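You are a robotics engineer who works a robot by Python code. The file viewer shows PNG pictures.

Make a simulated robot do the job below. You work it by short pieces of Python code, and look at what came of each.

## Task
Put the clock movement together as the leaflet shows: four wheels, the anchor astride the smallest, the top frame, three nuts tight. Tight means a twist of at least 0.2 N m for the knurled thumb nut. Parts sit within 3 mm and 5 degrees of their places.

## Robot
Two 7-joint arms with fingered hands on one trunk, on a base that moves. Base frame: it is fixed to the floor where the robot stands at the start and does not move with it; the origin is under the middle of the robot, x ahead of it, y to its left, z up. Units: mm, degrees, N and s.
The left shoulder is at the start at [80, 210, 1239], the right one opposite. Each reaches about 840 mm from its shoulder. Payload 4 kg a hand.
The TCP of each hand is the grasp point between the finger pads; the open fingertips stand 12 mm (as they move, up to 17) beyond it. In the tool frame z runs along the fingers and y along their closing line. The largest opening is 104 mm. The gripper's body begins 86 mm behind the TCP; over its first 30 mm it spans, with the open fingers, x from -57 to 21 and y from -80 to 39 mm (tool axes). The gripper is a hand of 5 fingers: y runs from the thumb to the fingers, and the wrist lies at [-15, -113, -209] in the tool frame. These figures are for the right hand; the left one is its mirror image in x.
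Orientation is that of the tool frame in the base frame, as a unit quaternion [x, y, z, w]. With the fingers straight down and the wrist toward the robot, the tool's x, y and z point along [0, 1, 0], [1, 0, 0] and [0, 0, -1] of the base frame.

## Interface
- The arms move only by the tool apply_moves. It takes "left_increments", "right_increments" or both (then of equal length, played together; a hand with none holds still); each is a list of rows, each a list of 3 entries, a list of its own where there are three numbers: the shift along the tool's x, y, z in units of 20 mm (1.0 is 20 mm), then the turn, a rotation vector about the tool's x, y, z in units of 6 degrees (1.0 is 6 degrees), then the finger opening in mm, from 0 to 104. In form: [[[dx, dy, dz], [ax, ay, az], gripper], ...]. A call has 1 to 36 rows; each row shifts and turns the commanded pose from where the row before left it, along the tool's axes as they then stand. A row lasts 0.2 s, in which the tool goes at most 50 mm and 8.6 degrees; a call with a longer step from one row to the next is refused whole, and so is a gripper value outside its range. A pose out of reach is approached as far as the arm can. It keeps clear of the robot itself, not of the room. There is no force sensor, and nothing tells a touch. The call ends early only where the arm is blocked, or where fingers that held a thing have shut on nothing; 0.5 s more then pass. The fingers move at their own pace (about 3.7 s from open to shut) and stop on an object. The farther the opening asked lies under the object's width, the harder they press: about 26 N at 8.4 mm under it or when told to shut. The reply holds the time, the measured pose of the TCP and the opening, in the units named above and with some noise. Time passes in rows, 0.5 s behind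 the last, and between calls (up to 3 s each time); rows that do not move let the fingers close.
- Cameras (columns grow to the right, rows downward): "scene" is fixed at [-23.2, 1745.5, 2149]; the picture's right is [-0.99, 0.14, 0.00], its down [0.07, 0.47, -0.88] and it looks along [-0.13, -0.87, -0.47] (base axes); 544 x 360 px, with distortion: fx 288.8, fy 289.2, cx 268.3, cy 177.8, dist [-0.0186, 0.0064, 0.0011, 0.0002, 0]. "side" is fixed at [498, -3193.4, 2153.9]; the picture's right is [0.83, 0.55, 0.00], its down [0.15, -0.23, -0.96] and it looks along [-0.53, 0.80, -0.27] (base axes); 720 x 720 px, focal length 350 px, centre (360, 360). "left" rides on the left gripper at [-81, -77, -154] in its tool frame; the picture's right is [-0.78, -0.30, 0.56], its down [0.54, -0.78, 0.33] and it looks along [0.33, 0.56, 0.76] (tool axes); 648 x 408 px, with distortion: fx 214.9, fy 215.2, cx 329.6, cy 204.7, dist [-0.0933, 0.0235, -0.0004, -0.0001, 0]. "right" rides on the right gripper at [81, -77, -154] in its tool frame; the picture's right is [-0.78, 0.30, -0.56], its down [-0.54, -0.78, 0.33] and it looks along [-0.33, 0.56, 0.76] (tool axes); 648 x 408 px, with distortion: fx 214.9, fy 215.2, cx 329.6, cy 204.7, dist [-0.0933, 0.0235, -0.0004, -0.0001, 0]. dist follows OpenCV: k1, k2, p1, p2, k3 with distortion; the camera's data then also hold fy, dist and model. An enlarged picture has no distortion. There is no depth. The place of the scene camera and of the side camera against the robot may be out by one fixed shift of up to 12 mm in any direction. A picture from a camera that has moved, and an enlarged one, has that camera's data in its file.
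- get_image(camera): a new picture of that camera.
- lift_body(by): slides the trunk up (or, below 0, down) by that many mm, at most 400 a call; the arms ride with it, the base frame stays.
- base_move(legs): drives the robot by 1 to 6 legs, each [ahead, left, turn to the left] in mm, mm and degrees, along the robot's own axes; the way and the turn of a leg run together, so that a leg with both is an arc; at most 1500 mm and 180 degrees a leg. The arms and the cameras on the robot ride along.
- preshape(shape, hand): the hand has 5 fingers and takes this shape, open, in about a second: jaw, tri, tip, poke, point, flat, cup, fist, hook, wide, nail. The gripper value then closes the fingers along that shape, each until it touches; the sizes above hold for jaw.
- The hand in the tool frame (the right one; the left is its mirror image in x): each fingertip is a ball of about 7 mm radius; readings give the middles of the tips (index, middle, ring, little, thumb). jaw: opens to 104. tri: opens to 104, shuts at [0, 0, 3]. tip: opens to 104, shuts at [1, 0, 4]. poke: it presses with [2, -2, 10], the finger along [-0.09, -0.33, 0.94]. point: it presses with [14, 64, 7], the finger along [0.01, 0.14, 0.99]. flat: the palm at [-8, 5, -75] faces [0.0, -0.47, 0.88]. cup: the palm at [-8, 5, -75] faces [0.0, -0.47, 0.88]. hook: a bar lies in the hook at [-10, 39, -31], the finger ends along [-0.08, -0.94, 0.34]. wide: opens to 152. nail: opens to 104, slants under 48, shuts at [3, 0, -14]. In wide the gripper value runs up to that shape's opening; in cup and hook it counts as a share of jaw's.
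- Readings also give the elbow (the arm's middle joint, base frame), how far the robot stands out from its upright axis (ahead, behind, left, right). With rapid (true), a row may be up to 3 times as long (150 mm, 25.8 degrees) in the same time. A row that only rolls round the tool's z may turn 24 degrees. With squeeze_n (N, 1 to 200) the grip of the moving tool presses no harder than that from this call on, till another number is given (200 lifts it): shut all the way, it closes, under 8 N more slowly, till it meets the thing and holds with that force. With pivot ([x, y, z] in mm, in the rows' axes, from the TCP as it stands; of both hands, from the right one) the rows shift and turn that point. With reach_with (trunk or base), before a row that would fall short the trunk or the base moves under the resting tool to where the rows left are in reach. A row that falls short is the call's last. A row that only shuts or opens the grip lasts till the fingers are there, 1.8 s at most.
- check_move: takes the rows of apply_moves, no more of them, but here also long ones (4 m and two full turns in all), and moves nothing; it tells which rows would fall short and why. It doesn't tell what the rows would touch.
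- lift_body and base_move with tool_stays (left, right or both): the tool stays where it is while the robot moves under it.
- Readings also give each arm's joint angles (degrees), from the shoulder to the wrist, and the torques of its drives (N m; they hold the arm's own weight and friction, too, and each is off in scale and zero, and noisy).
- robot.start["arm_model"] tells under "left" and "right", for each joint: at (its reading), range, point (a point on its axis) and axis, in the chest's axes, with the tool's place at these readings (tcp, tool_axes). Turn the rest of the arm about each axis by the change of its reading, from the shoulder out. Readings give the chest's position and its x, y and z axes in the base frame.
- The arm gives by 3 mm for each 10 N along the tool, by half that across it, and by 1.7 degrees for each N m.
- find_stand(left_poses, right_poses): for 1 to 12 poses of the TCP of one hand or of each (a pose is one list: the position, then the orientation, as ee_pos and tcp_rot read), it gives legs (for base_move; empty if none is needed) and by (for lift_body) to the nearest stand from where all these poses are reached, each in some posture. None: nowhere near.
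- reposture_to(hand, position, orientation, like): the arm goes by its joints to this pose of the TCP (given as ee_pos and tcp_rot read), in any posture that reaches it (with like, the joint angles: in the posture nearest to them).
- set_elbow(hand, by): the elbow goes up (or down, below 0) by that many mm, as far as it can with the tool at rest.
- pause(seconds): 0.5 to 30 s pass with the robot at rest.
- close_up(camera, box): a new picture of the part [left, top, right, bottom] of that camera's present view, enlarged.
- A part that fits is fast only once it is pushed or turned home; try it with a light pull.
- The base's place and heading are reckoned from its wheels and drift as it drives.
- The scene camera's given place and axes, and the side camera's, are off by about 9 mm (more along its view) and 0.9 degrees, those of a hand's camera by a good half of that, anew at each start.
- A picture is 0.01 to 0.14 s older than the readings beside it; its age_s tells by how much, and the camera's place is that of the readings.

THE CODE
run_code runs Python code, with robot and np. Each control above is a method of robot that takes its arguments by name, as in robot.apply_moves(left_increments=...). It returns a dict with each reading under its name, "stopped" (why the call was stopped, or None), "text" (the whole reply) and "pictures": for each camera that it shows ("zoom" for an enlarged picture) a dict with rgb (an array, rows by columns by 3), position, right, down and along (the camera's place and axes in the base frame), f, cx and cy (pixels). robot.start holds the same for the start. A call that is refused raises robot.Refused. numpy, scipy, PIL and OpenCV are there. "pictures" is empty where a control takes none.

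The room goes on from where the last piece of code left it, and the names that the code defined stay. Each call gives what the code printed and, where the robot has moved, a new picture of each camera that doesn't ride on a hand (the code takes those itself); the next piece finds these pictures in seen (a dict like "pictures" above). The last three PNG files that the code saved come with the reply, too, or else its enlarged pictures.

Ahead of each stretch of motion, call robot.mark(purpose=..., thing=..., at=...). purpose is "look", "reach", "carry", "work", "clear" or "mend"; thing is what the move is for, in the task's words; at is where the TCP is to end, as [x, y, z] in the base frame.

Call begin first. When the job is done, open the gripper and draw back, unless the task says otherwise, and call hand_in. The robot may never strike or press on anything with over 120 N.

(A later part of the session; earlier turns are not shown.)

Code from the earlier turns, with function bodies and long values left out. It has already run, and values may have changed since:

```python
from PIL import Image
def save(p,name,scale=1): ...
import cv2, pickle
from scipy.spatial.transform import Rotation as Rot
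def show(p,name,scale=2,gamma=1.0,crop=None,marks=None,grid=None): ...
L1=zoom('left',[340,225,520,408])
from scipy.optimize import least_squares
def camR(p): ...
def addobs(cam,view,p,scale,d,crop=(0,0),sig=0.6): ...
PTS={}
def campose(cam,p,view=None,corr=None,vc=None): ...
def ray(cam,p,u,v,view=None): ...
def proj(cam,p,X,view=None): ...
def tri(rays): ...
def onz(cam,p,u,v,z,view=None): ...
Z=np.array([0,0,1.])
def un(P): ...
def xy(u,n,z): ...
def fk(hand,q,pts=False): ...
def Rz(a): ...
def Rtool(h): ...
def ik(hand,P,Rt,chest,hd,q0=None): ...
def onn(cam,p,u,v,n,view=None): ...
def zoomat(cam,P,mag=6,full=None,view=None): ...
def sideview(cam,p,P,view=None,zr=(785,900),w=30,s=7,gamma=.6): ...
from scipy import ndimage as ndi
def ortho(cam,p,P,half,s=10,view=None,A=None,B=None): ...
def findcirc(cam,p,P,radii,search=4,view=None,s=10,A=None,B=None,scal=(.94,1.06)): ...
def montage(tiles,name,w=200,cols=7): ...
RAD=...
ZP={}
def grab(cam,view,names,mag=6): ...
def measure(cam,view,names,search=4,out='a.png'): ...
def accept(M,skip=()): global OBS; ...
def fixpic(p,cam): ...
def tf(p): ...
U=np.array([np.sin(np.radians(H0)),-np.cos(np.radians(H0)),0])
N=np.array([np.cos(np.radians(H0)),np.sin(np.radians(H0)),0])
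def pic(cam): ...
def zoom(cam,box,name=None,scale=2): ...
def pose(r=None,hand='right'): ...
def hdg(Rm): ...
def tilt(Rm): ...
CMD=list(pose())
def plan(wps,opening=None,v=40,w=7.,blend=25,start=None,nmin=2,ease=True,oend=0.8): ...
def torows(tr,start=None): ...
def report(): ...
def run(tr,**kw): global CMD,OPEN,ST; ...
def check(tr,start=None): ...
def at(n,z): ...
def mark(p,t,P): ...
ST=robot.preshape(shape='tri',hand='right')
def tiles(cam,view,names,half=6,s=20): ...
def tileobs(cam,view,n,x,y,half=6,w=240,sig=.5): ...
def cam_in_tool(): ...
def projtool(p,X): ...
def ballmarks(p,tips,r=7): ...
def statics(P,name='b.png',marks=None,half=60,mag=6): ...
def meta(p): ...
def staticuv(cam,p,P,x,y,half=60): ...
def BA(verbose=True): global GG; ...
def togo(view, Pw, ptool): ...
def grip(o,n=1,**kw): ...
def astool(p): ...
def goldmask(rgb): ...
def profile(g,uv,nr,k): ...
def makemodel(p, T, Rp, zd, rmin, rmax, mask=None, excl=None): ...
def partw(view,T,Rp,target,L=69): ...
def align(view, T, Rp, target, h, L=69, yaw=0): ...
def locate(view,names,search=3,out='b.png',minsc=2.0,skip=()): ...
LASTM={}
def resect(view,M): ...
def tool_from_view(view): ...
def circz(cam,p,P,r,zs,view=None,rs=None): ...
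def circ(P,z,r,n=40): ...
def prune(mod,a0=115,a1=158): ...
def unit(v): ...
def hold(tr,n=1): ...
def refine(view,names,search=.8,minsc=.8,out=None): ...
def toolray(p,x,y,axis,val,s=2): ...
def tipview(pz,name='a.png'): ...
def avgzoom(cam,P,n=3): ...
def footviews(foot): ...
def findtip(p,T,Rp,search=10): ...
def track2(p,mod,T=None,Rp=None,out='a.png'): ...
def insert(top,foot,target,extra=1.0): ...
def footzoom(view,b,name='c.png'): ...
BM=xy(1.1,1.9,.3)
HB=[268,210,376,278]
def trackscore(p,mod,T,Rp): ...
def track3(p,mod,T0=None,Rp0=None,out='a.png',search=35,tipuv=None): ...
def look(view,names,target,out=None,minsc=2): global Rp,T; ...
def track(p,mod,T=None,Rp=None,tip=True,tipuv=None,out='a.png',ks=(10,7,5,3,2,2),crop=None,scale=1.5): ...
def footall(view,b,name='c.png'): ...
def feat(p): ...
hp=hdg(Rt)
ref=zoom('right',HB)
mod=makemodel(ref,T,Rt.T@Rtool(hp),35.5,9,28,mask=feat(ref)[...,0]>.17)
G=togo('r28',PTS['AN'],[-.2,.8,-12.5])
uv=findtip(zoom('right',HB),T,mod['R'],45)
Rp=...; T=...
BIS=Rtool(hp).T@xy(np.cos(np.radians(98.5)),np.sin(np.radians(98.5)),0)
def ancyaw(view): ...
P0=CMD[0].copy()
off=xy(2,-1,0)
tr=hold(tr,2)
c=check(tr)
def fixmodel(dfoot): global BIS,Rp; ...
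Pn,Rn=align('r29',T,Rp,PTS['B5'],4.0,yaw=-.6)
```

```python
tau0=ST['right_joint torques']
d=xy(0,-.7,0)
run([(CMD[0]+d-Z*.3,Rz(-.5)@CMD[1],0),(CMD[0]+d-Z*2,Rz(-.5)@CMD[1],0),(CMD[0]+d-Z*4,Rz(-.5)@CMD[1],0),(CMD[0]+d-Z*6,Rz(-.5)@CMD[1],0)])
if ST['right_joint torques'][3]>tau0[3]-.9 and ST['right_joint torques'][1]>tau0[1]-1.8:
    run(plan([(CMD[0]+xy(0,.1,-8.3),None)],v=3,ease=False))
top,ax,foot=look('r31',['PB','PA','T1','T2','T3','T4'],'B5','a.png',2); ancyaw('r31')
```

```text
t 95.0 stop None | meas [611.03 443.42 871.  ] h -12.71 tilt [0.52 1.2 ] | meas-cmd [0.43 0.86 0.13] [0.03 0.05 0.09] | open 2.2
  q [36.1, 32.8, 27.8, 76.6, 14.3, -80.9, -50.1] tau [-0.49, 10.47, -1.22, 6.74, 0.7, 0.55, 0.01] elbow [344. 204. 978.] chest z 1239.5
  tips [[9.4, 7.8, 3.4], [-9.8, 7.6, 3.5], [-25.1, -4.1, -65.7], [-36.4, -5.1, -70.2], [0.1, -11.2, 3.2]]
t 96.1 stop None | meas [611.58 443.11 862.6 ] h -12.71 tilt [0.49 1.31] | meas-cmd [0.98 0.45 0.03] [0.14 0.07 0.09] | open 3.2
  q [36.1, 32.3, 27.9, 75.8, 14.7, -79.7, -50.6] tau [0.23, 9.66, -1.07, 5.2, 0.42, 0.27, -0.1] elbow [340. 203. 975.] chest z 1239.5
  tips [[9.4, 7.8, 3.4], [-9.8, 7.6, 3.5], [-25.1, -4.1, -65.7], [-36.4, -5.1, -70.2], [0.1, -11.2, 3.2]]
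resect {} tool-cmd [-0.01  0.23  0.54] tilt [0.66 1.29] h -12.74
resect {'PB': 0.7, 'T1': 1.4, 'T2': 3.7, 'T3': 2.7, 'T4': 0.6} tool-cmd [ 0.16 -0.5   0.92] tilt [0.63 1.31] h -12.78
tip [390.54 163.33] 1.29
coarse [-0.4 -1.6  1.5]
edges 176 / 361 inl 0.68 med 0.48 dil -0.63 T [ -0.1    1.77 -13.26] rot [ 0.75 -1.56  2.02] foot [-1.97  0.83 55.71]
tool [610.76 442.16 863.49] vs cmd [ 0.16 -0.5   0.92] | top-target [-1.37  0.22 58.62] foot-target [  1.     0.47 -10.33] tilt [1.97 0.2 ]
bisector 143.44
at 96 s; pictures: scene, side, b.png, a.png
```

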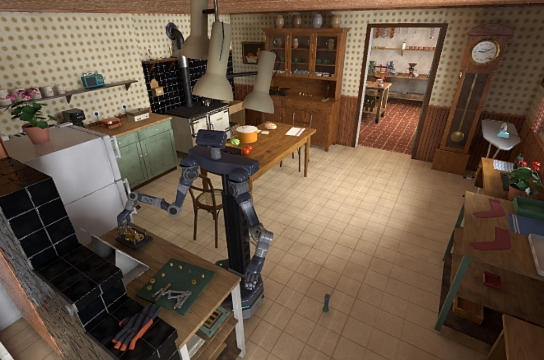

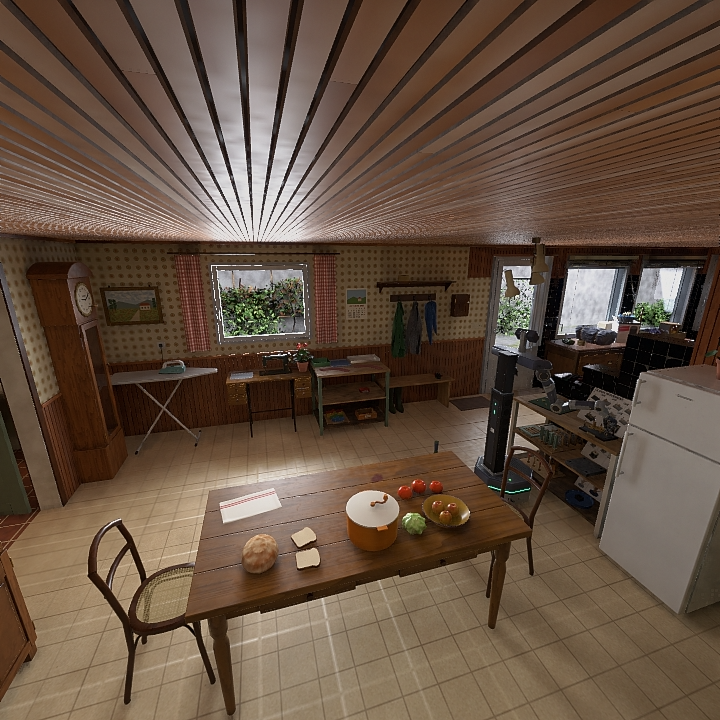

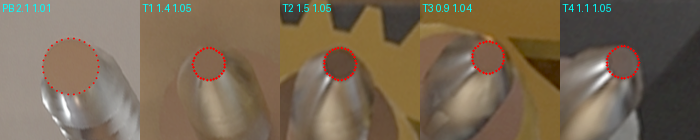

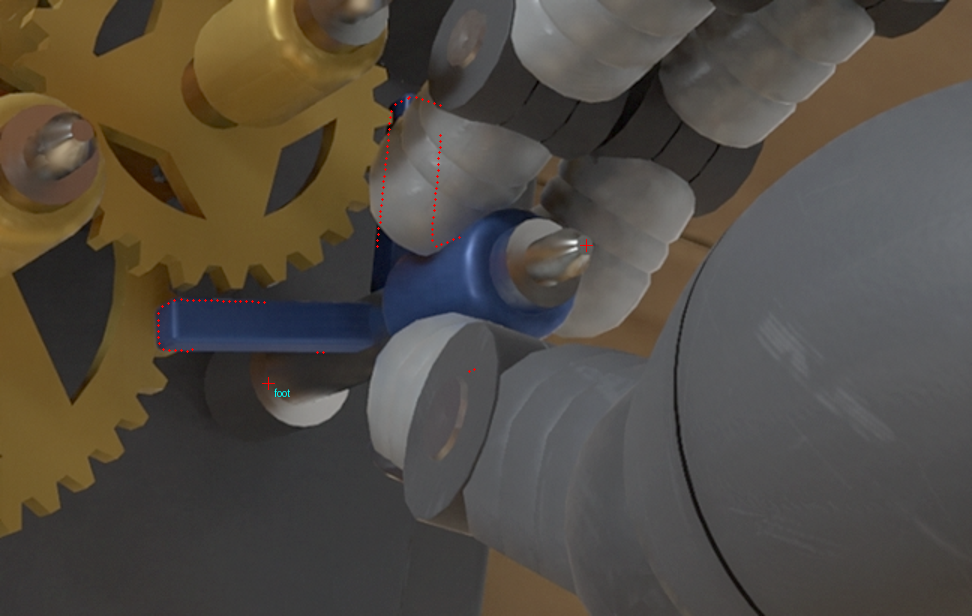

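```python
mark('clear','anchor',CMD[0]+Z*65)
grip(15)
tr=plan([(CMD[0]+Z*28,None),(CMD[0]+Z*62,None)],15,v=20)
run(hold(tr))
locate('r32',['PB','PA','PC','T1','T2','T3','T4','T5'],minsc=1.6,out=None); refine('r32',['PB','PA','PC','T1','T2','T3','T4','T5'],1.0,out='b.png')
pz=zoomat('right',at('B4',843),3.5,view='r32'); show(pz,'a.png',1.5,.6)
zt=PTS['T5'][2]-34
im1=((ortho('right',pz,at('B5',zt),45,7,'r32')/255.)**.6*255).astype(np.uint8).copy(); cv2.circle(im1,(315,315),2,(255,0,0),-1)
for a_ in(144.4-50.3,144.4+50.3): cv2.circle(im1,(int(315+7*25.5*np.cos(np.radians(a_))),int(315-7*25.5*np.sin(np.radians(a_)))),2,(255,0,0),-1)
Cg=xy(-80,660,PTS['F1'][2]); im2=((ortho('left',L1,Cg,105,3,'l0')/255.)**.6*255).astype(np.uint8)
Image.fromarray(np.hstack([im1,im2])).save('c.png')
for n in('F1','F2','F3','F4','F5','FA','FB','FC'): print(n,un(PTS[n]))
```

```text
t 97.4 stop None | meas [611.85 441.61 862.7 ] h -12.71 tilt [0.52 1.2 ] | meas-cmd [ 1.25 -1.06  0.13] [0.03 0.05 0.09] | open 14.2
  q [36.2, 32.3, 27.9, 75.6, 14.7, -79.6, -50.7] tau [-0.09, 11.08, -0.81, 6.55, 0.67, 0.6, -0.05] elbow [340. 203. 975.] chest z 1239.5
  tips [[8.7, 14.0, 4.1], [-8.7, 14.0, 4.1], [-25.4, -6.1, -59.0], [-36.4, -8.6, -64.4], [-0.1, -15.1, 3.0]]
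t 99.1 stop None | meas [611.35 442.77 924.  ] h -12.71 tilt [0.52 1.2 ] | meas-cmd [ 0.75  0.11 -0.57] [0.03 0.05 0.09] | open 14.2
  q [36.9, 37.4, 26.5, 81.2, 12.6, -89.3, -47.1] tau [-0.25, 10.73, -1.06, 5.85, 0.68, 0.7, -0.06] elbow [356. 219. 991.] chest z 1239.5
  tips [[8.7, 14.0, 4.1], [-8.7, 14.0, 4.1], [-24.9, -6.7, -57.0], [-37.1, -8.4, -62.1], [-0.1, -15.1, 3.0]]
resect {'T1': 0.2} tool-cmd [1.   0.73 0.5 ] tilt [0.5  1.33] h -12.81
resect {'T1': 0.2} tool-cmd [1.   0.73 0.5 ] tilt [0.5  1.33] h -12.81
F1 [-120.53  649.52  811.16]
F2 [-80.16 676.49 811.16]
F3 [-49.63 649.57 811.16]
F4 [-29.72 676.67 811.16]
F5 [ -0.99 662.41 811.17]
FA [-155.84  595.47  811.14]
FB [-170.3   690.67  811.16]
FC [  4.09 715.07 811.17]
at 99 s; pictures: scene, side, b.png, a.png, c.png
```

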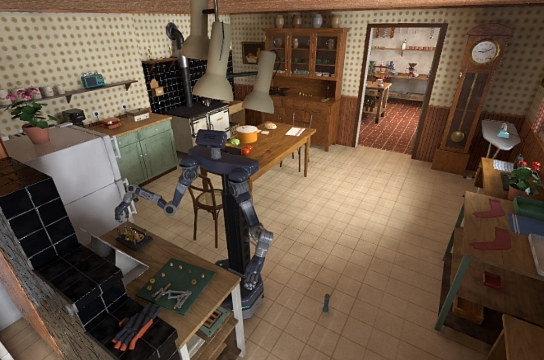

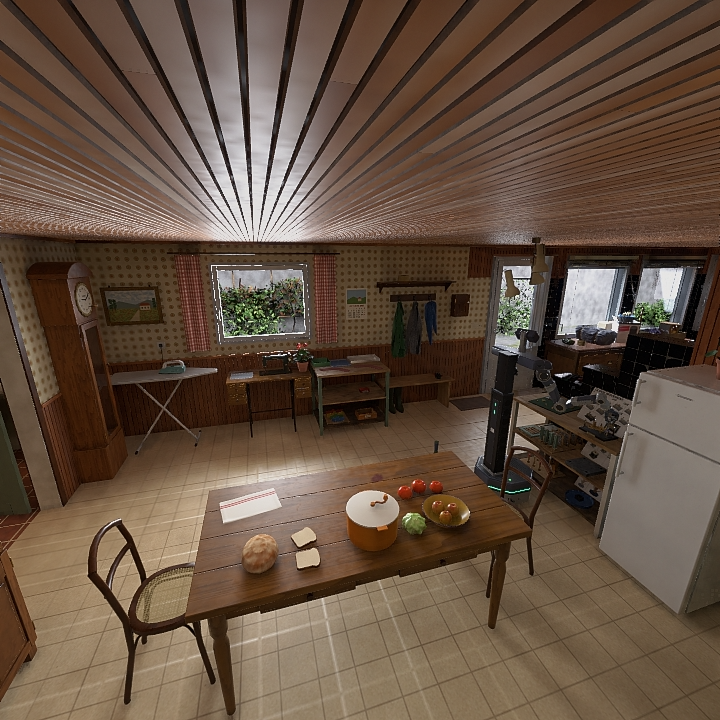

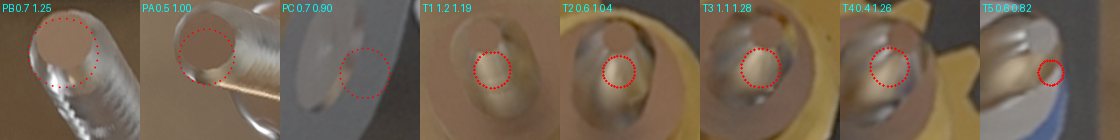

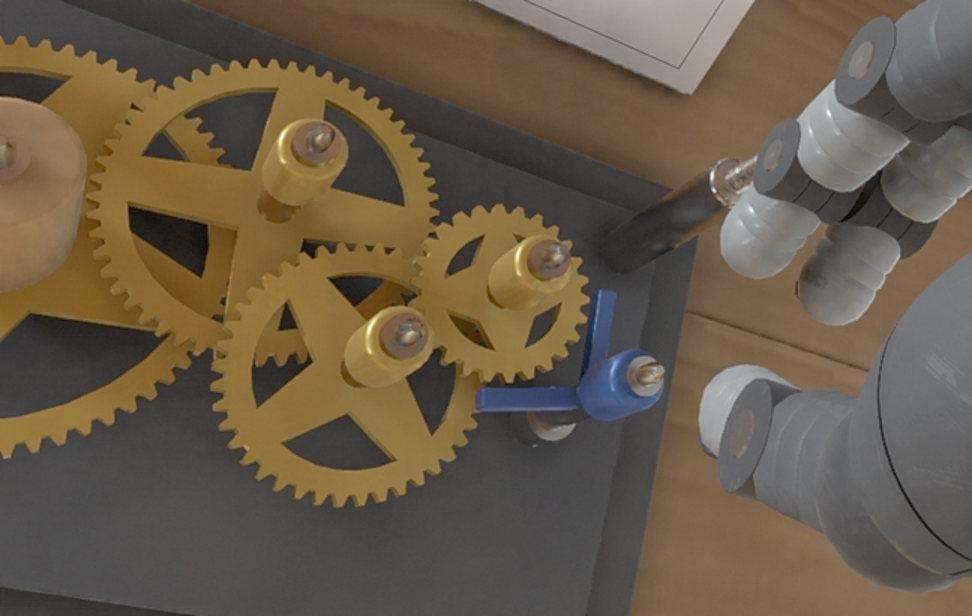

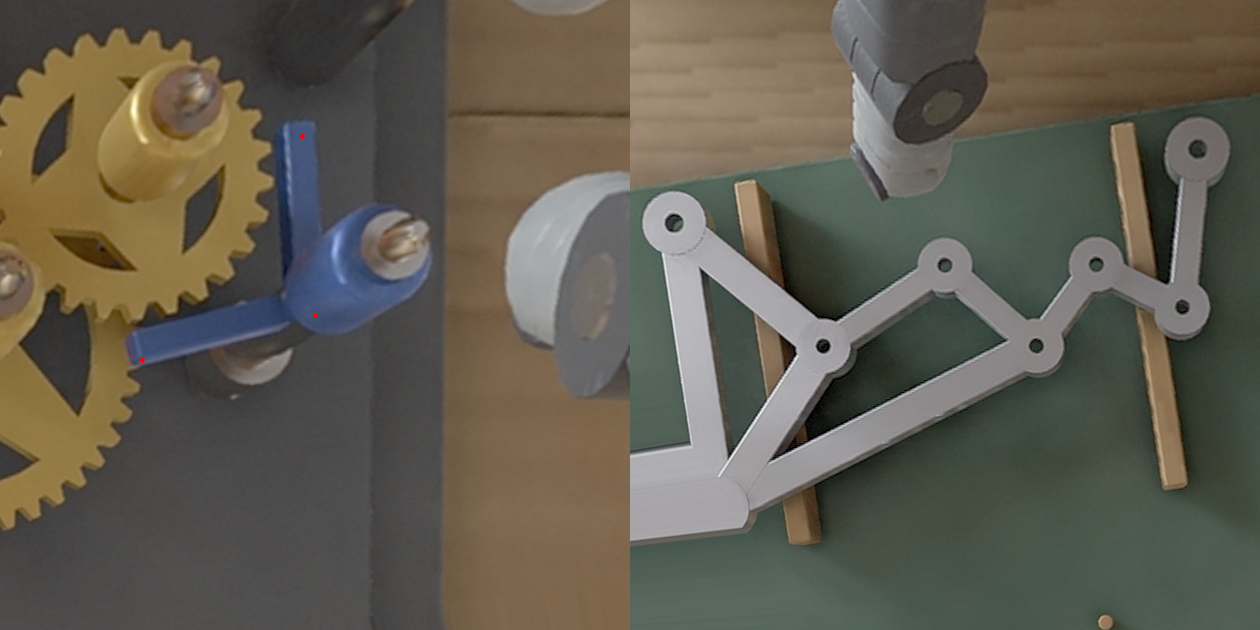

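```python
FG=xy(-91.0,647.4,PTS['F1'][2]-0.3)
mark('reach','top frame',FG)
tr=plan([(xy(400,470,930),Rtool(0)),(FG+Z*95+BM,Rtool(31))],58,blend=40)
c=check(tr+plan([(FG+BM,None)],58,start=tr[-1][:2]))
run(tr)
ST=robot.lift_body(by=-60); CMD[0]=CMD[0]-Z*60; report(); print(ST['left_ee_pos'])
FN=['F1','F2','F3','F4','F5','FA','FB','FC']
locate('r33',FN+['N3','N1','N2'],minsc=2,search=4)
Rf=pic('right'); show(Rf,'a.png',2,.7)
```

```text
check: every row is in reach
right fingertips at the last pose, as now bent (base frame): [[357.0, 558.0, 806.0], [375.0, 555.0, 806.0], [387.0, 531.0, 866.0], [398.0, 528.0, 872.0], [361.0, 528.0, 807.0]]
t 103.8 stop None | meas [-92.54 645.48 906.  ] h 31.26 tilt [0.12 0.23] | meas-cmd [-2.64 -3.82 -0.16] [ 0.23 -0.12  0.26] | open 55.5
  q [-29.8, 60.6, -4.1, 33.9, 3.1, -57.1, 0.6] tau [0.19, 15.31, 0.37, 7.4, 0.06, 0.95, -0.11] elbow [ 139.  297. 1074.] chest z 1238.3
  tips [[9.1, 35.7, 2.9], [-8.4, 37.0, 3.9], [-24.9, -6.7, -57.0], [-37.1, -8.4, -62.1], [0.2, -36.8, 3.1]]
t 105.1 stop None | meas [-91.42 646.48 847.1 ] h 31.15 tilt [0.05 0.32] | meas-cmd [-1.52 -2.82  0.94] [ 0.32 -0.05  0.15] | open 55.5
  q [-30.2, 60.5, -2.2, 34.0, 1.8, -57.0, -0.1] tau [-0.28, 15.21, -0.04, 6.93, 0.01, 0.97, -0.06] elbow [ 137.  301. 1013.] chest z 1179.3
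  tips [[9.1, 35.7, 2.9], [-8.4, 37.0, 3.9], [-24.9, -6.7, -57.0], [-37.1, -8.4, -62.1], [0.2, -36.8, 3.1]]
[-71.2, 643.6, 887.9]
resect {'F1': 0.3, 'F2': 0.9, 'F5': 1.7, 'FA': 0.8, 'FB': 1.1, 'N3': 1.1, 'N2': 0.5} tool-cmd [-2.61 -3.26  1.4 ] tilt [0.04 0.32] h 31.22
at 105 s; pictures: scene, side, b.png, a.png
```

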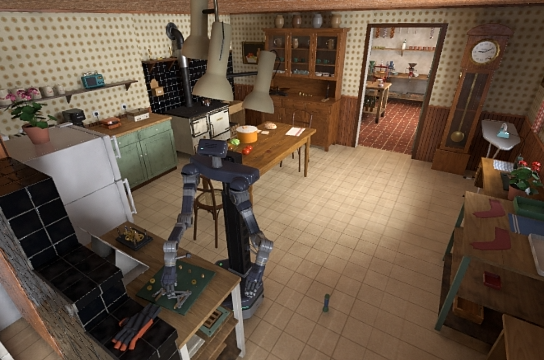

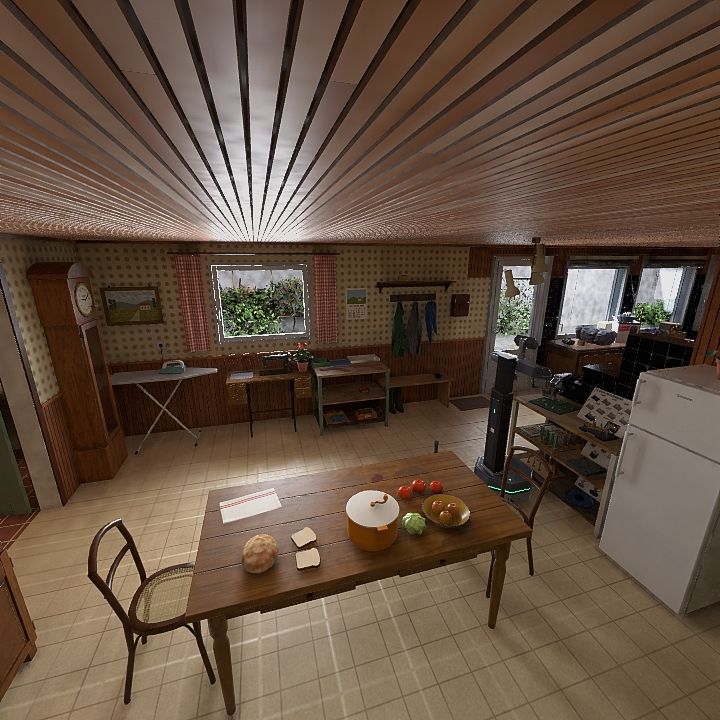

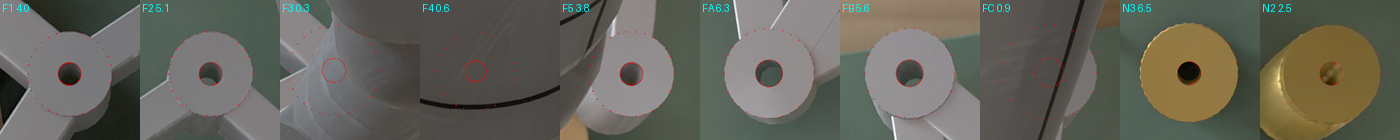

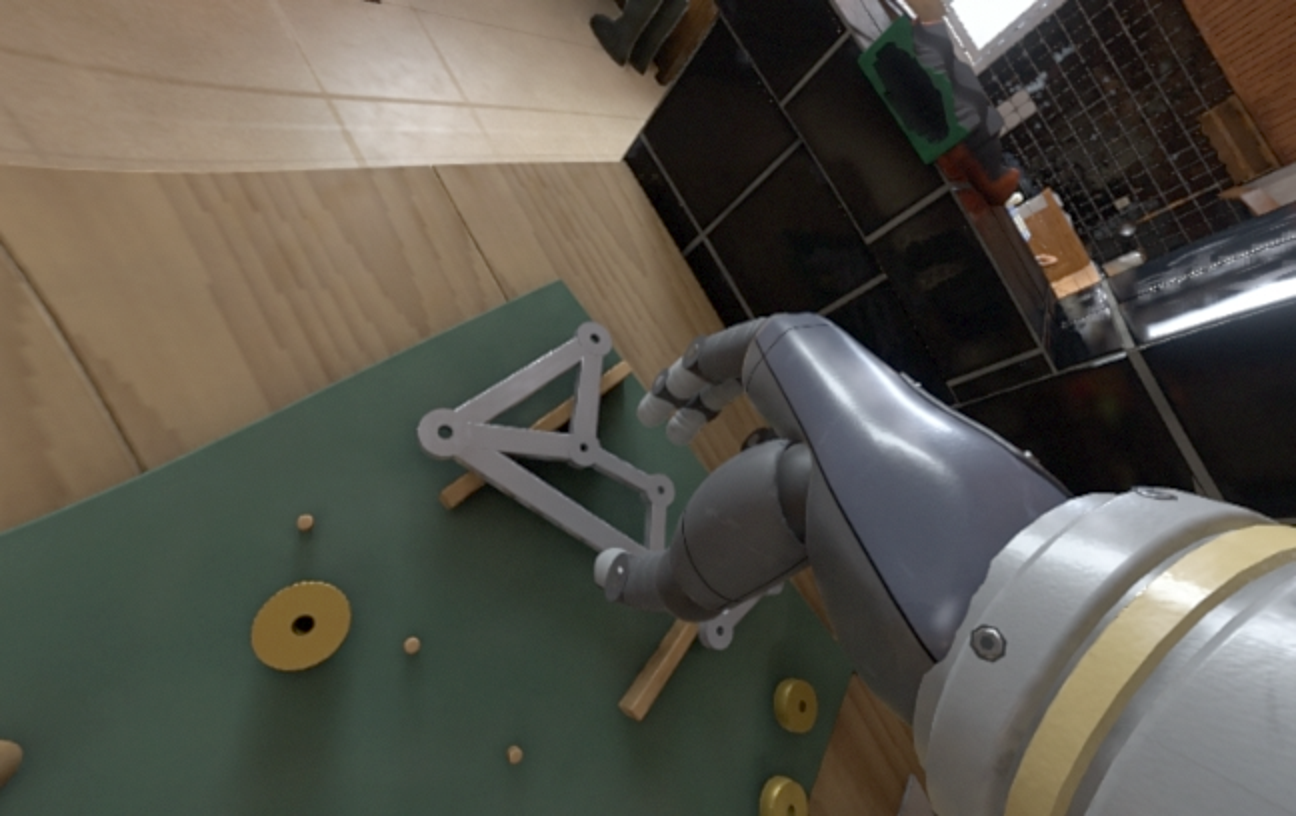

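```python
accept(LASTM['r33']); BA(False); PC_,RC_=cam_in_tool()
for i in '12345': PTS['T'+i]=PTS['B'+i]+Z*58.8
A_=np.array([PTS[n][:2] for n in FN]); B_=np.array([PTS[n][:2] for n in('B1','B2','B3','B4','B5','PA','PB','PC')])
a0,b0=A_.mean(0),B_.mean(0); Hh=(A_-a0).T@(B_-b0); ang=np.degrees(np.arctan2(Hh[0,1]-Hh[1,0],Hh[0,0]+Hh[1,1])); print('rot',ang,((A_-a0)@Rz(ang)[:2,:2].T+b0-B_).round(2).tolist())
dl=unit(PTS['F3']-PTS['FA']); nl=np.array([dl[1],-dl[0],0]); C=PTS['FA']+dl*60+nl*6
p=zoomat('right',C,6,view='r33')
im=((ortho('right',ZP['r27']['F3'],PTS['F3']-dl*12+nl*6-Z*5,15,18,'r27',dl,Z)/255.)**.6*255).astype(np.uint8)
print(PTS['F1'][2])
Image.fromarray(np.hstack([sideview('right',ZP['r3']['FA'],PTS['FA'],'r3',zr=(792,822),w=14,s=18)[:540],sideview('right',ZP['r33']['N2'],PTS['N2'],'r33',zr=(779,824),w=17,s=12)[:540],im])).save('a.png')
```

```text
rms 0.44 [] G [ 1.59 -1.59 -0.18]
right [ 5.59  1.84  3.77 -0.22 -0.06  0.03] [0.32 0.35 0.54 0.05 0.04 0.05]
r27 [ 0.35 -0.64 -0.    0.04 -0.04 -0.02]
r22 [ 1.05 -0.21  0.78  0.03 -0.01  0.  ]
r33 [ 0.65  0.03  0.61  0.06 -0.05 -0.04]
rot -9.116577760841734 [[-0.07, -0.05], [-0.14, 0.0], [-0.0, -0.04], [-0.04, 0.01], [0.01, -0.09], [0.09, -0.08], [0.08, 0.2], [0.07, 0.06]]
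811.2411888168417
at 105 s; pictures: a.png
```

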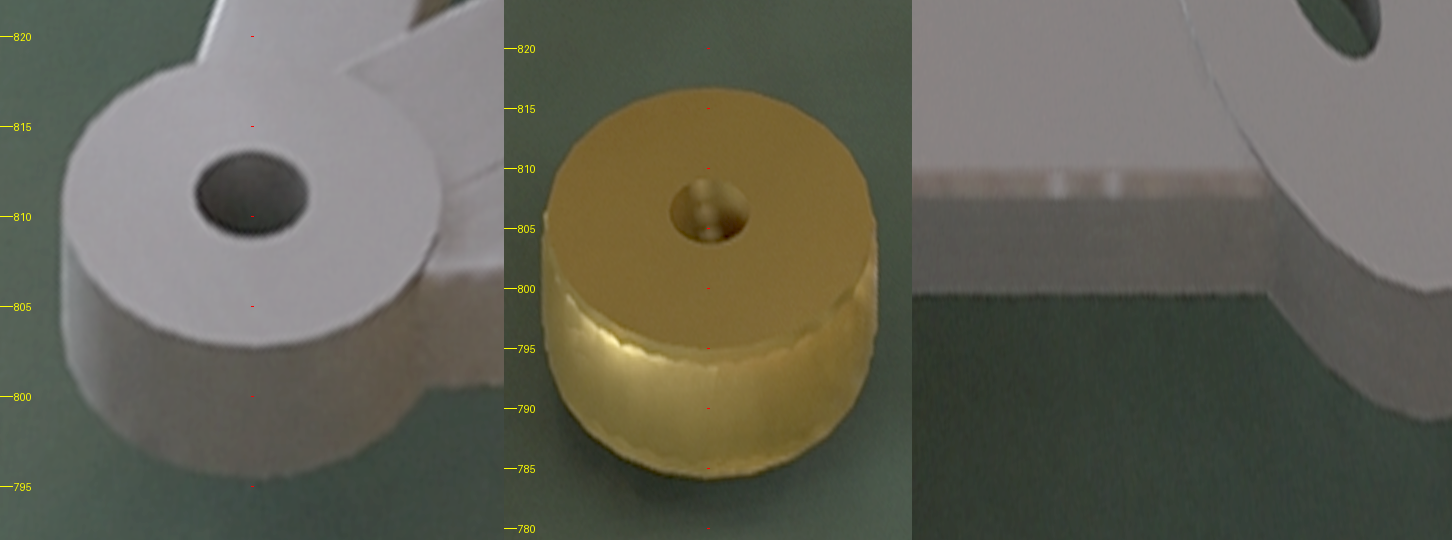

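```python
FG=(PTS['F1']+PTS['F2'])/2-18.2*Rtool(31)[:,1]; FG[2]=810.4
G=togo('r33',FG,[0,0,0])+Z*.7
run(hold(plan([(G+Z*18,None),(G,None)],58,v=14,blend=8)))
locate('r34',FN+['N3','N2'],minsc=2,search=4,out=None)
Pt,Rt=tool_from_view('r34'); e=Rt.T@(FG-Pt); print('in tool',e)
FM={n:Rtool(31).T@(PTS[n]-PTS['F1']) for n in FN}   # frame model, origin F1 top, z down
FT_,FR_=Rt.T@(PTS['F1']-Pt),Rt.T@Rtool(31)
def framepose(names=('F1','F2','F3','FA','FB','F5','FC'),search=4,out='a.png'):
    global FT_,FR_
    full=astool(pic('right')); zs={}
    for n in names:
        u,v=proj('tool',full,FT_+FR_@FM[n]); x0=np.clip(u-54,0,540);y0=np.clip(v-34,0,340); zs[n]=astool(zoom('right',[round(x0),round(y0),round(x0)+108,round(y0)+68]))
    for sr in(search,1.):
        ob={};tl=[]
        for n in names:
            P,k,sc,vis=findcirc('tool',zs[n],FT_+FR_@FM[n],RAD[n],sr,A=-FR_[:,0],B=FR_[:,1]); tl.append(('%s %.1f %.3f'%(n,sc,k),vis))
            if sc>1.8 and abs(k-1)<.05: ob[n]=proj('tool',zs[n],P)
        s=least_squares(lambda x:np.concatenate([proj('tool',zs[n],FT_+x[:3]+cv2.Rodrigues(x[3:])[0]@FR_@FM[n])-ob[n] for n in ob]+[x*[.02,.02,.02,1,1,1]]),np.zeros(6),x_scale=[1,1,1,.02,.02,.02])
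        FT_=FT_+s.x[:3]; FR_=cv2.Rodrigues(s.x[3:])[0]@FR_
    print('frame',{n:round(float(np.hypot(*s.fun[2*i:2*i+2])),2) for i,n in enumerate(ob)},FT_,np.degrees(Rot.from_matrix(FR_).as_rotvec()))
    if out: montage(tl,out,140,10)
framepose(out=None)
if np.abs(e).max()<1.2:
    grip(0,squeeze_n=22)
    framepose(); zoom('right',[200,150,400,350],'b.png',1.5)
```

```text
t 107.1 stop None | meas [-88.51 647.73 809.8 ] h 31.15 tilt [0.05 0.32] | meas-cmd [-0.18 -2.85  0.07] [ 0.32 -0.05  0.15] | open 55.5
  q [-30.0, 59.4, -2.2, 29.0, 2.0, -51.0, -0.6] tau [0.13, 15.24, 0.31, 7.4, 0.09, 0.86, -0.11] elbow [ 138.  295. 1008.] chest z 1179.3
  tips [[9.1, 35.7, 2.9], [-8.4, 37.0, 3.9], [-24.9, -6.7, -57.0], [-37.1, -8.4, -62.1], [0.2, -36.8, 3.1]]
resect {'F1': 0.3, 'F5': 1.3, 'FA': 1.1, 'FB': 0.6, 'N3': 1.0, 'N2': 0.4} tool-cmd [-1.56 -3.54  1.02] tilt [0.05 0.32] h 31.19
in tool [0.75 0.71 0.35]
frame {'F1': 0.22, 'F2': 0.1, 'FA': 0.18, 'FB': 0.17, 'F5': 0.1} [25.   17.71 -0.73] [0.38 0.32 0.18]
t 108.6 stop None | meas [-88.68 646.11 810.4 ] h 31.26 tilt [0.05 0.32] | meas-cmd [-0.35 -4.47  0.67] [ 0.32 -0.05  0.26] | open 38.4
  q [-30.1, 59.2, -2.2, 29.2, 2.1, -51.1, -0.6] tau [0.36, 16.47, 0.12, 7.23, -0.08, 0.99, -0.09] elbow [ 139.  296. 1010.] chest z 1179.3
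  tips [[7.7, 27.0, 3.7], [-9.1, 27.6, 3.6], [-24.5, -6.8, -60.8], [-37.0, -6.8, -66.3], [0.1, -26.9, 2.7]]
frame {'F1': 0.22, 'FA': 0.25, 'FB': 0.21, 'F5': 0.13} [24.5  17.93 -1.17] [0.33 0.27 0.31]
at 109 s; pictures: scene, side, a.png, b.png
```

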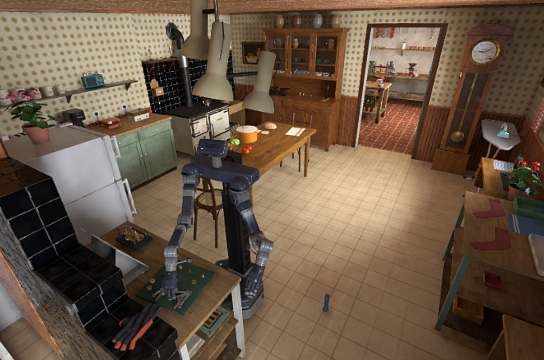

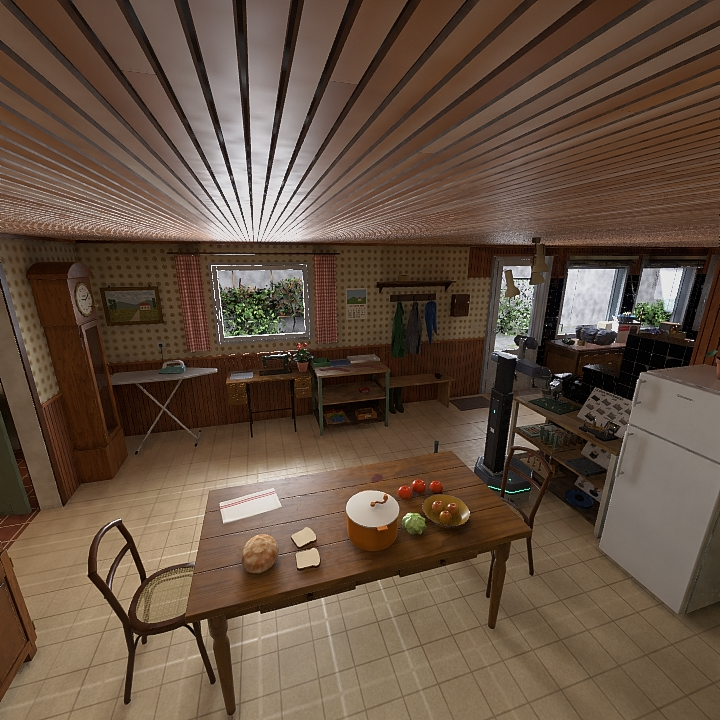

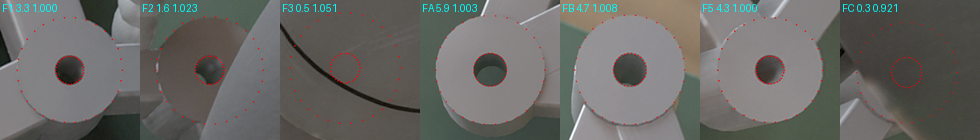

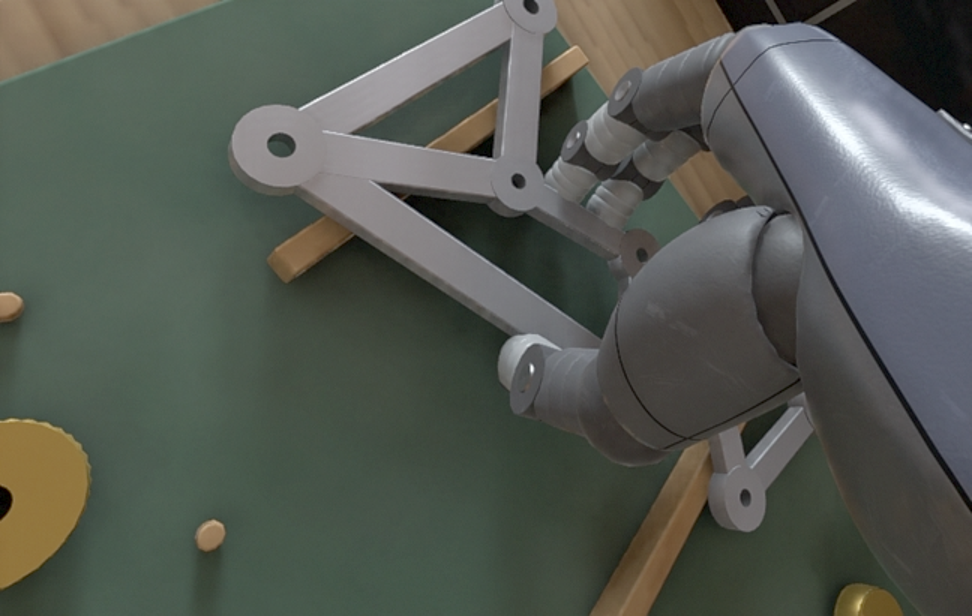

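```python
hF=31+ang; RF=Rtool(hF)   # frame's final orientation
def frametool(ztop):
    Rt=RF@FR_.T; return np.array([PTS['B1'][0],PTS['B1'][1],ztop])-Rt@FT_,Rt
mark('carry','top frame',frametool(877.8)[0])
run(plan([(CMD[0]+Z*22,None)],v=10))
framepose(search=6)
tl=np.degrees(Rot.from_matrix(FR_).as_rotvec())
if np.abs(tl[:2]).max()<4:
    Ph,Rh=frametool(909)
    tr=hold(plan([(CMD[0]+Z*35,None),(xy(130,500,920),None),(Ph+Z*16,Rh),(Ph,None)],v=35,blend=40),2)
    c=check(tr)
    if 'every row' in c['text']:
        run(tr); framepose(search=5)
        show(pic('right'),'b.png',2,.65)
        _=statics(at('B2',885),'c.png',half=110)
```

```text
t 110.0 stop None | meas [-89.15 646.49 831.9 ] h 31.15 tilt [0.12 0.23] | meas-cmd [-0.82 -4.09  0.17] [ 0.23 -0.12  0.15] | open 38.4
  q [-30.0, 59.7, -2.2, 32.6, 1.9, -54.9, -0.4] tau [-0.27, 18.35, 0.14, 8.69, 0.1, 1.23, 0.01] elbow [ 138.  297. 1012.] chest z 1179.3
  tips [[7.7, 27.0, 3.7], [-9.1, 27.6, 3.6], [-24.3, -4.1, -66.3], [-37.0, -5.7, -71.3], [0.1, -26.9, 2.7]]
frame {'F1': 0.15, 'F2': 0.16, 'FA': 0.1, 'FB': 0.13, 'F5': 0.11} [24.46 17.89  0.15] [ 0.4  -2.05  0.39]
check: every row is in reach
right fingertips at the last pose, as now bent (base frame): [[683.0, 10.0, 904.0], [700.0, 6.0, 905.0], [706.0, -31.0, 973.0], [718.0, -36.0, 978.0], [673.0, -43.0, 905.0]]
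t 115.7 stop None | meas [520.67 439.92 906.3 ] h 22.58 tilt [-2.08 -0.36] | meas-cmd [-1.1  -2.39 -1.85] [0.05 0.03 0.31] | open 36.9
  q [37.1, 41.2, 21.2, 83.4, 25.4, -113.2, -64.4] tau [-0.33, 12.35, -0.75, 6.16, 1.06, 0.52, 0.03] elbow [369. 233. 940.] chest z 1178.6
  tips [[8.7, 26.9, 4.2], [-9.1, 27.6, 3.6], [-24.3, -4.1, -66.3], [-37.0, -5.7, -71.3], [0.1, -26.9, 2.7]]
frame {'F1': 0.11, 'F2': 0.14, 'FA': 0.06, 'FB': 0.08, 'F5': 0.07} [24.76 17.76  1.22] [ 0.72 -3.74  0.01]
at 116 s; pictures: scene, side, a.png, b.png, c.png
```

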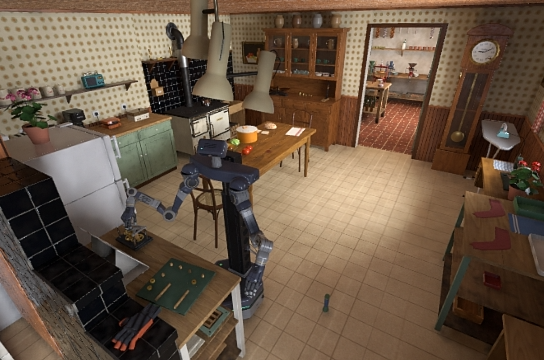

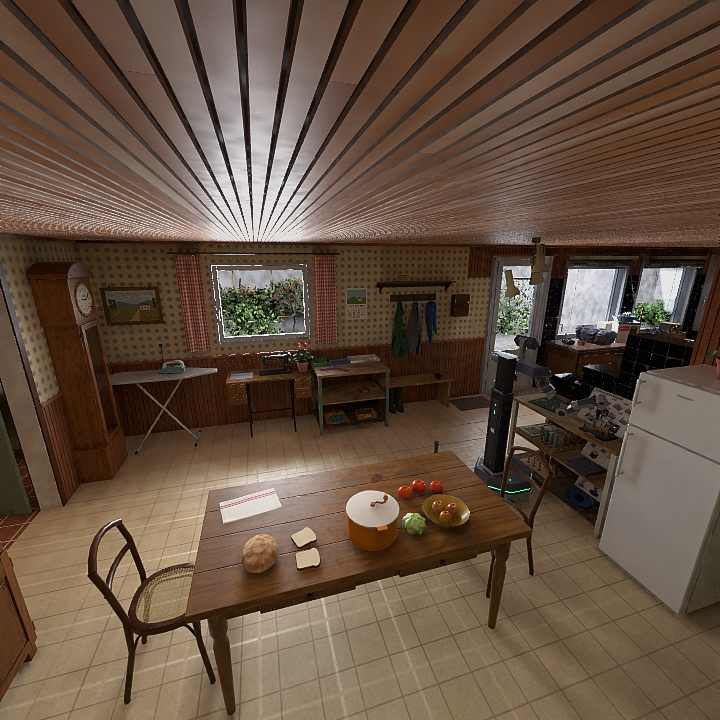

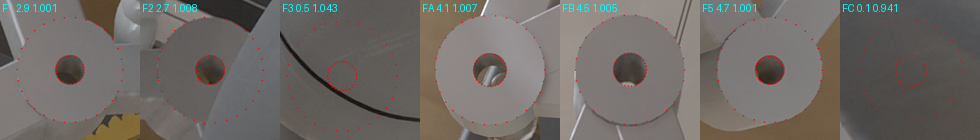

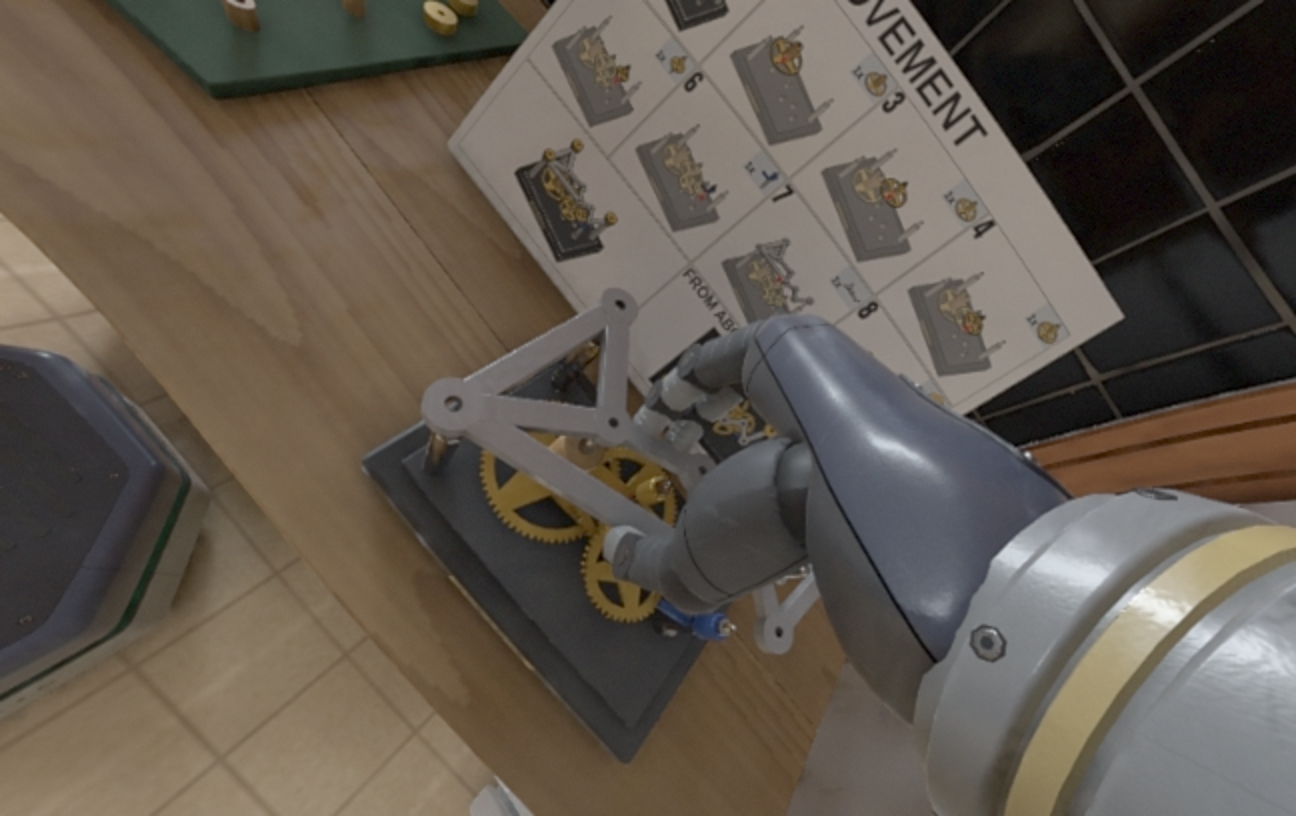

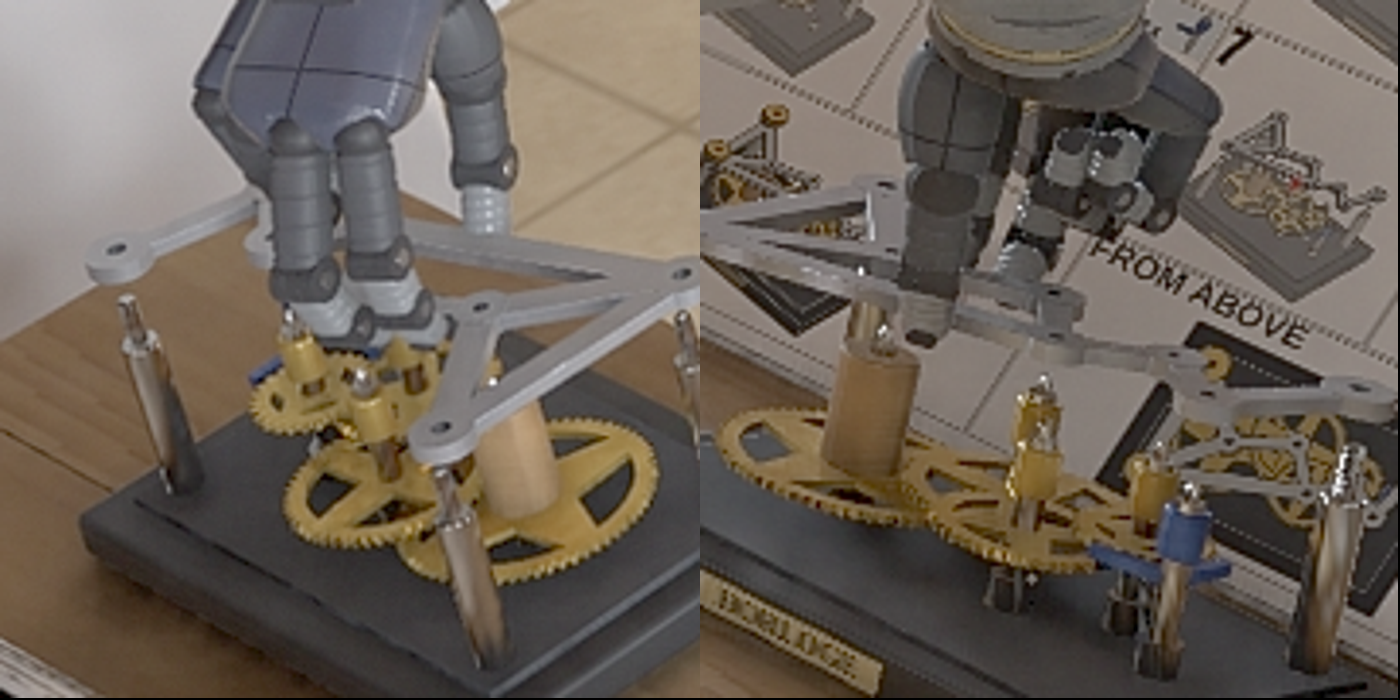

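```python
def gradimg(im):
    g=np.log(im.astype(np.float32).mean(2)+8); return ndi.gaussian_gradient_magnitude(g,2.0).astype(np.float32)
TM={n:ortho('right',ZP['r4'][n],PTS[n],6,10,'r4') for n in('Cfl','Cfr')}
def addtm(view,names=('Cfl','Cfr')):
    grab('right',view,names); tl=[]
    for n in names:
        if n not in ZP[view]: continue
        p=ZP[view][n]; im=ortho('right',p,PTS[n],9,10,view); r=cv2.matchTemplate(gradimg(im),gradimg(TM[n]),cv2.TM_CCOEFF_NORMED); y,x=np.unravel_index(r.argmax(),r.shape)
        P=PTS[n]+(x-30)/10*U-(y-30)/10*N; print(n,'%.2f'%r.max(),(x-30)/10,-(y-30)/10,end=' ')
        if r.max()>.6: LASTM[view][n]=('right',view,meta(p),n,*proj('right',p,P,view),.5)
    resect(view,LASTM[view])
def framew(view,verbose=True):
    Pt,Rt=tool_from_view(view); W={n:Pt+Rt@(FT_+FR_@(FM[n]+[0,0,7])) for n in FN}
    if verbose:
        for a_,b_ in(('FA','PA'),('FB','PB'),('FC','PC')): print(a_,'bottom - stud top',un(W[a_]-PTS[b_]))
        print('frame rot err',un(np.degrees(Rot.from_matrix(Rt@FR_@RF.T).as_rotvec())))
    return {n:Pt+Rt@(FT_+FR_@FM[n]) for n in FN}
def scenecheck(W,name='c.png'):
    tl=[]
    for cam in('scene',):
        p=avgzoom(cam,at('B2',885),3)
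        for n in('FA','FB','FC'):
            P,k,sc,vis=findcirc(cam,p,W[n],RAD[n],2); print(cam,n,un(P-W[n])[:2],round(sc,1),end=' | '); tl.append((n,vis))
    print()
    if name: montage(tl,name,140,10)
locate('r35',['T2','T5','N1','N2'],minsc=2,out=None); addtm('r35'); refine('r35',['T2','T5','N1','N2'],.8,out='b.png')
W=framew('r35'); scenecheck(W)
```

```text
resect {'N1': 0.1} tool-cmd [-1.08 -3.01 -1.99] tilt [-2.04 -0.3 ] h 22.53
Cfl 0.97 -0.2 -0.3 Cfr 0.73 -0.2 -0.1 resect {'N1': 0.7, 'Cfl': 1.2, 'Cfr': 0.8} tool-cmd [-0.9  -2.85 -1.91] tilt [-2.04 -0.3 ] h 22.55
resect {'N1': 1.4, 'Cfl': 1.3, 'Cfr': 1.2, 'T2': 1.8, 'T5': 0.3} tool-cmd [-0.68 -2.84 -1.87] tilt [-2.07 -0.32] h 22.54
FA bottom - stud top [-0.06 -3.57  7.5 ]
FB bottom - stud top [-1.37 -3.37  8.27]
FC bottom - stud top [-1.34 -1.47 13.39]
frame rot err [ 0.44 -1.67  0.66]
scene FA [ 0.71 -0.01] 1.6 | scene FB [0.86 0.03] 1.2 | scene FC [0.66 0.24] 1.8 |
at 116 s; pictures: b.png, c.png
```

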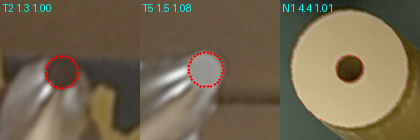

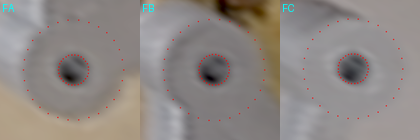

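```python
def framealign(view,zb,extra=np.zeros(3),rot=np.zeros(3)):
    Pt,Rt=tool_from_view(view); D=Rot.from_rotvec(np.radians(xy(*rot))).as_matrix(); Rn=D@RF@FR_.T
    c=(FM['FA']+FM['FB']+FM['FC'])/3+[0,0,7]; tgt=(PTS['PA']+PTS['PB']+PTS['PC'])/3+Z*zb+extra
    Pn=tgt-Rn@(FT_+FR_@c); return CMD[0]+Pn-Pt,Rn@Rt.T@CMD[1]
Pn,Rn=framealign('r35',2.6,xy(-.3,0,0),(0,.3,0))
run(hold(plan([(Pn,Rn)],v=5,w=1.5)))
def flook(view,out=None):
    global W
    framepose(names=('F1','F2','FA','FB','F5'),search=5,out=out)
    locate(view,['T5','N1','N2'],minsc=2.5,out=None); addtm(view); refine(view,['T5','N1','N2'],.8,minsc=1.2)
    W=framew(view); scenecheck(W,None)
flook('r36')
def studzoom(view,name='a.png'):
    ims=[]
    for n,m in(('FA','PA'),('FB','PB')):
        p=zoomat('right',W[n],6,view=view); u,v=proj('right',p,W[n],view); show(p,'/tmp/t.bmp',2,.55,crop=(u-110,v-110,u+110,v+110),marks=proj('right',p,circ(PTS[m],PTS[m][2],1.95,16),view).tolist()); ims.append(np.array(Image.open('/tmp/t.bmp').crop((0,0,440,440))))
    ims+=[sideview(c,avgzoom(c,PTS['PC'],2),PTS['PC'],zr=(864,908),w=15,s=10,gamma=.55)[:440] for c in('side','scene')]
    Image.fromarray(np.hstack(ims)).save(name)
studzoom('r36')
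```

```text
t 116.9 stop None | meas [522.67 442.64 899.  ] h 21.73 tilt [-3.9  -0.66] | meas-cmd [ 0.31 -2.36 -1.73] [ 0.15 -0.11  0.13] | open 36.2
  q [37.1, 41.2, 21.7, 81.5, 25.6, -112.2, -63.7] tau [-0.42, 12.33, -0.45, 6.56, 1.04, 0.51, 0.03] elbow [366. 230. 940.] chest z 1178.6
  tips [[8.7, 26.9, 4.2], [-8.9, 28.4, 4.4], [-24.3, -4.1, -66.3], [-37.0, -5.7, -71.3], [0.1, -26.9, 2.7]]
frame {'F1': 0.08, 'F2': 0.06, 'FA': 0.03, 'FB': 0.04, 'F5': 0.03} [24.76 17.57  1.14] [ 0.75 -3.55 -0.26]
resect {'N1': 0.2} tool-cmd [-0.66 -2.81 -1.28] tilt [-3.87 -0.63] h 21.62
Cfl 0.97 0.4 -0.7 Cfr 0.66 0.5 -0.6 resect {'N1': 0.8, 'Cfl': 0.9, 'Cfr': 0.5} tool-cmd [-1.11 -2.16 -1.43] tilt [-3.86 -0.63] h 21.63
resect {'N1': 1.2, 'Cfl': 1.2, 'Cfr': 0.7, 'T5': 0.9} tool-cmd [-1.04 -2.21 -1.38] tilt [-3.86 -0.62] h 21.63
FA bottom - stud top [-0.42  0.45  3.35]
FB bottom - stud top [-0.66  0.65  3.37]
FC bottom - stud top [-0.58  0.65  2.52]
frame rot err [0.   0.29 0.03]
scene FA [0.14 0.26] 1.5 | scene FB [0.95 0.02] 1.2 | scene FC [ 1.48 -0.26] 2.0 |
at 117 s; pictures: scene, side, a.png
```

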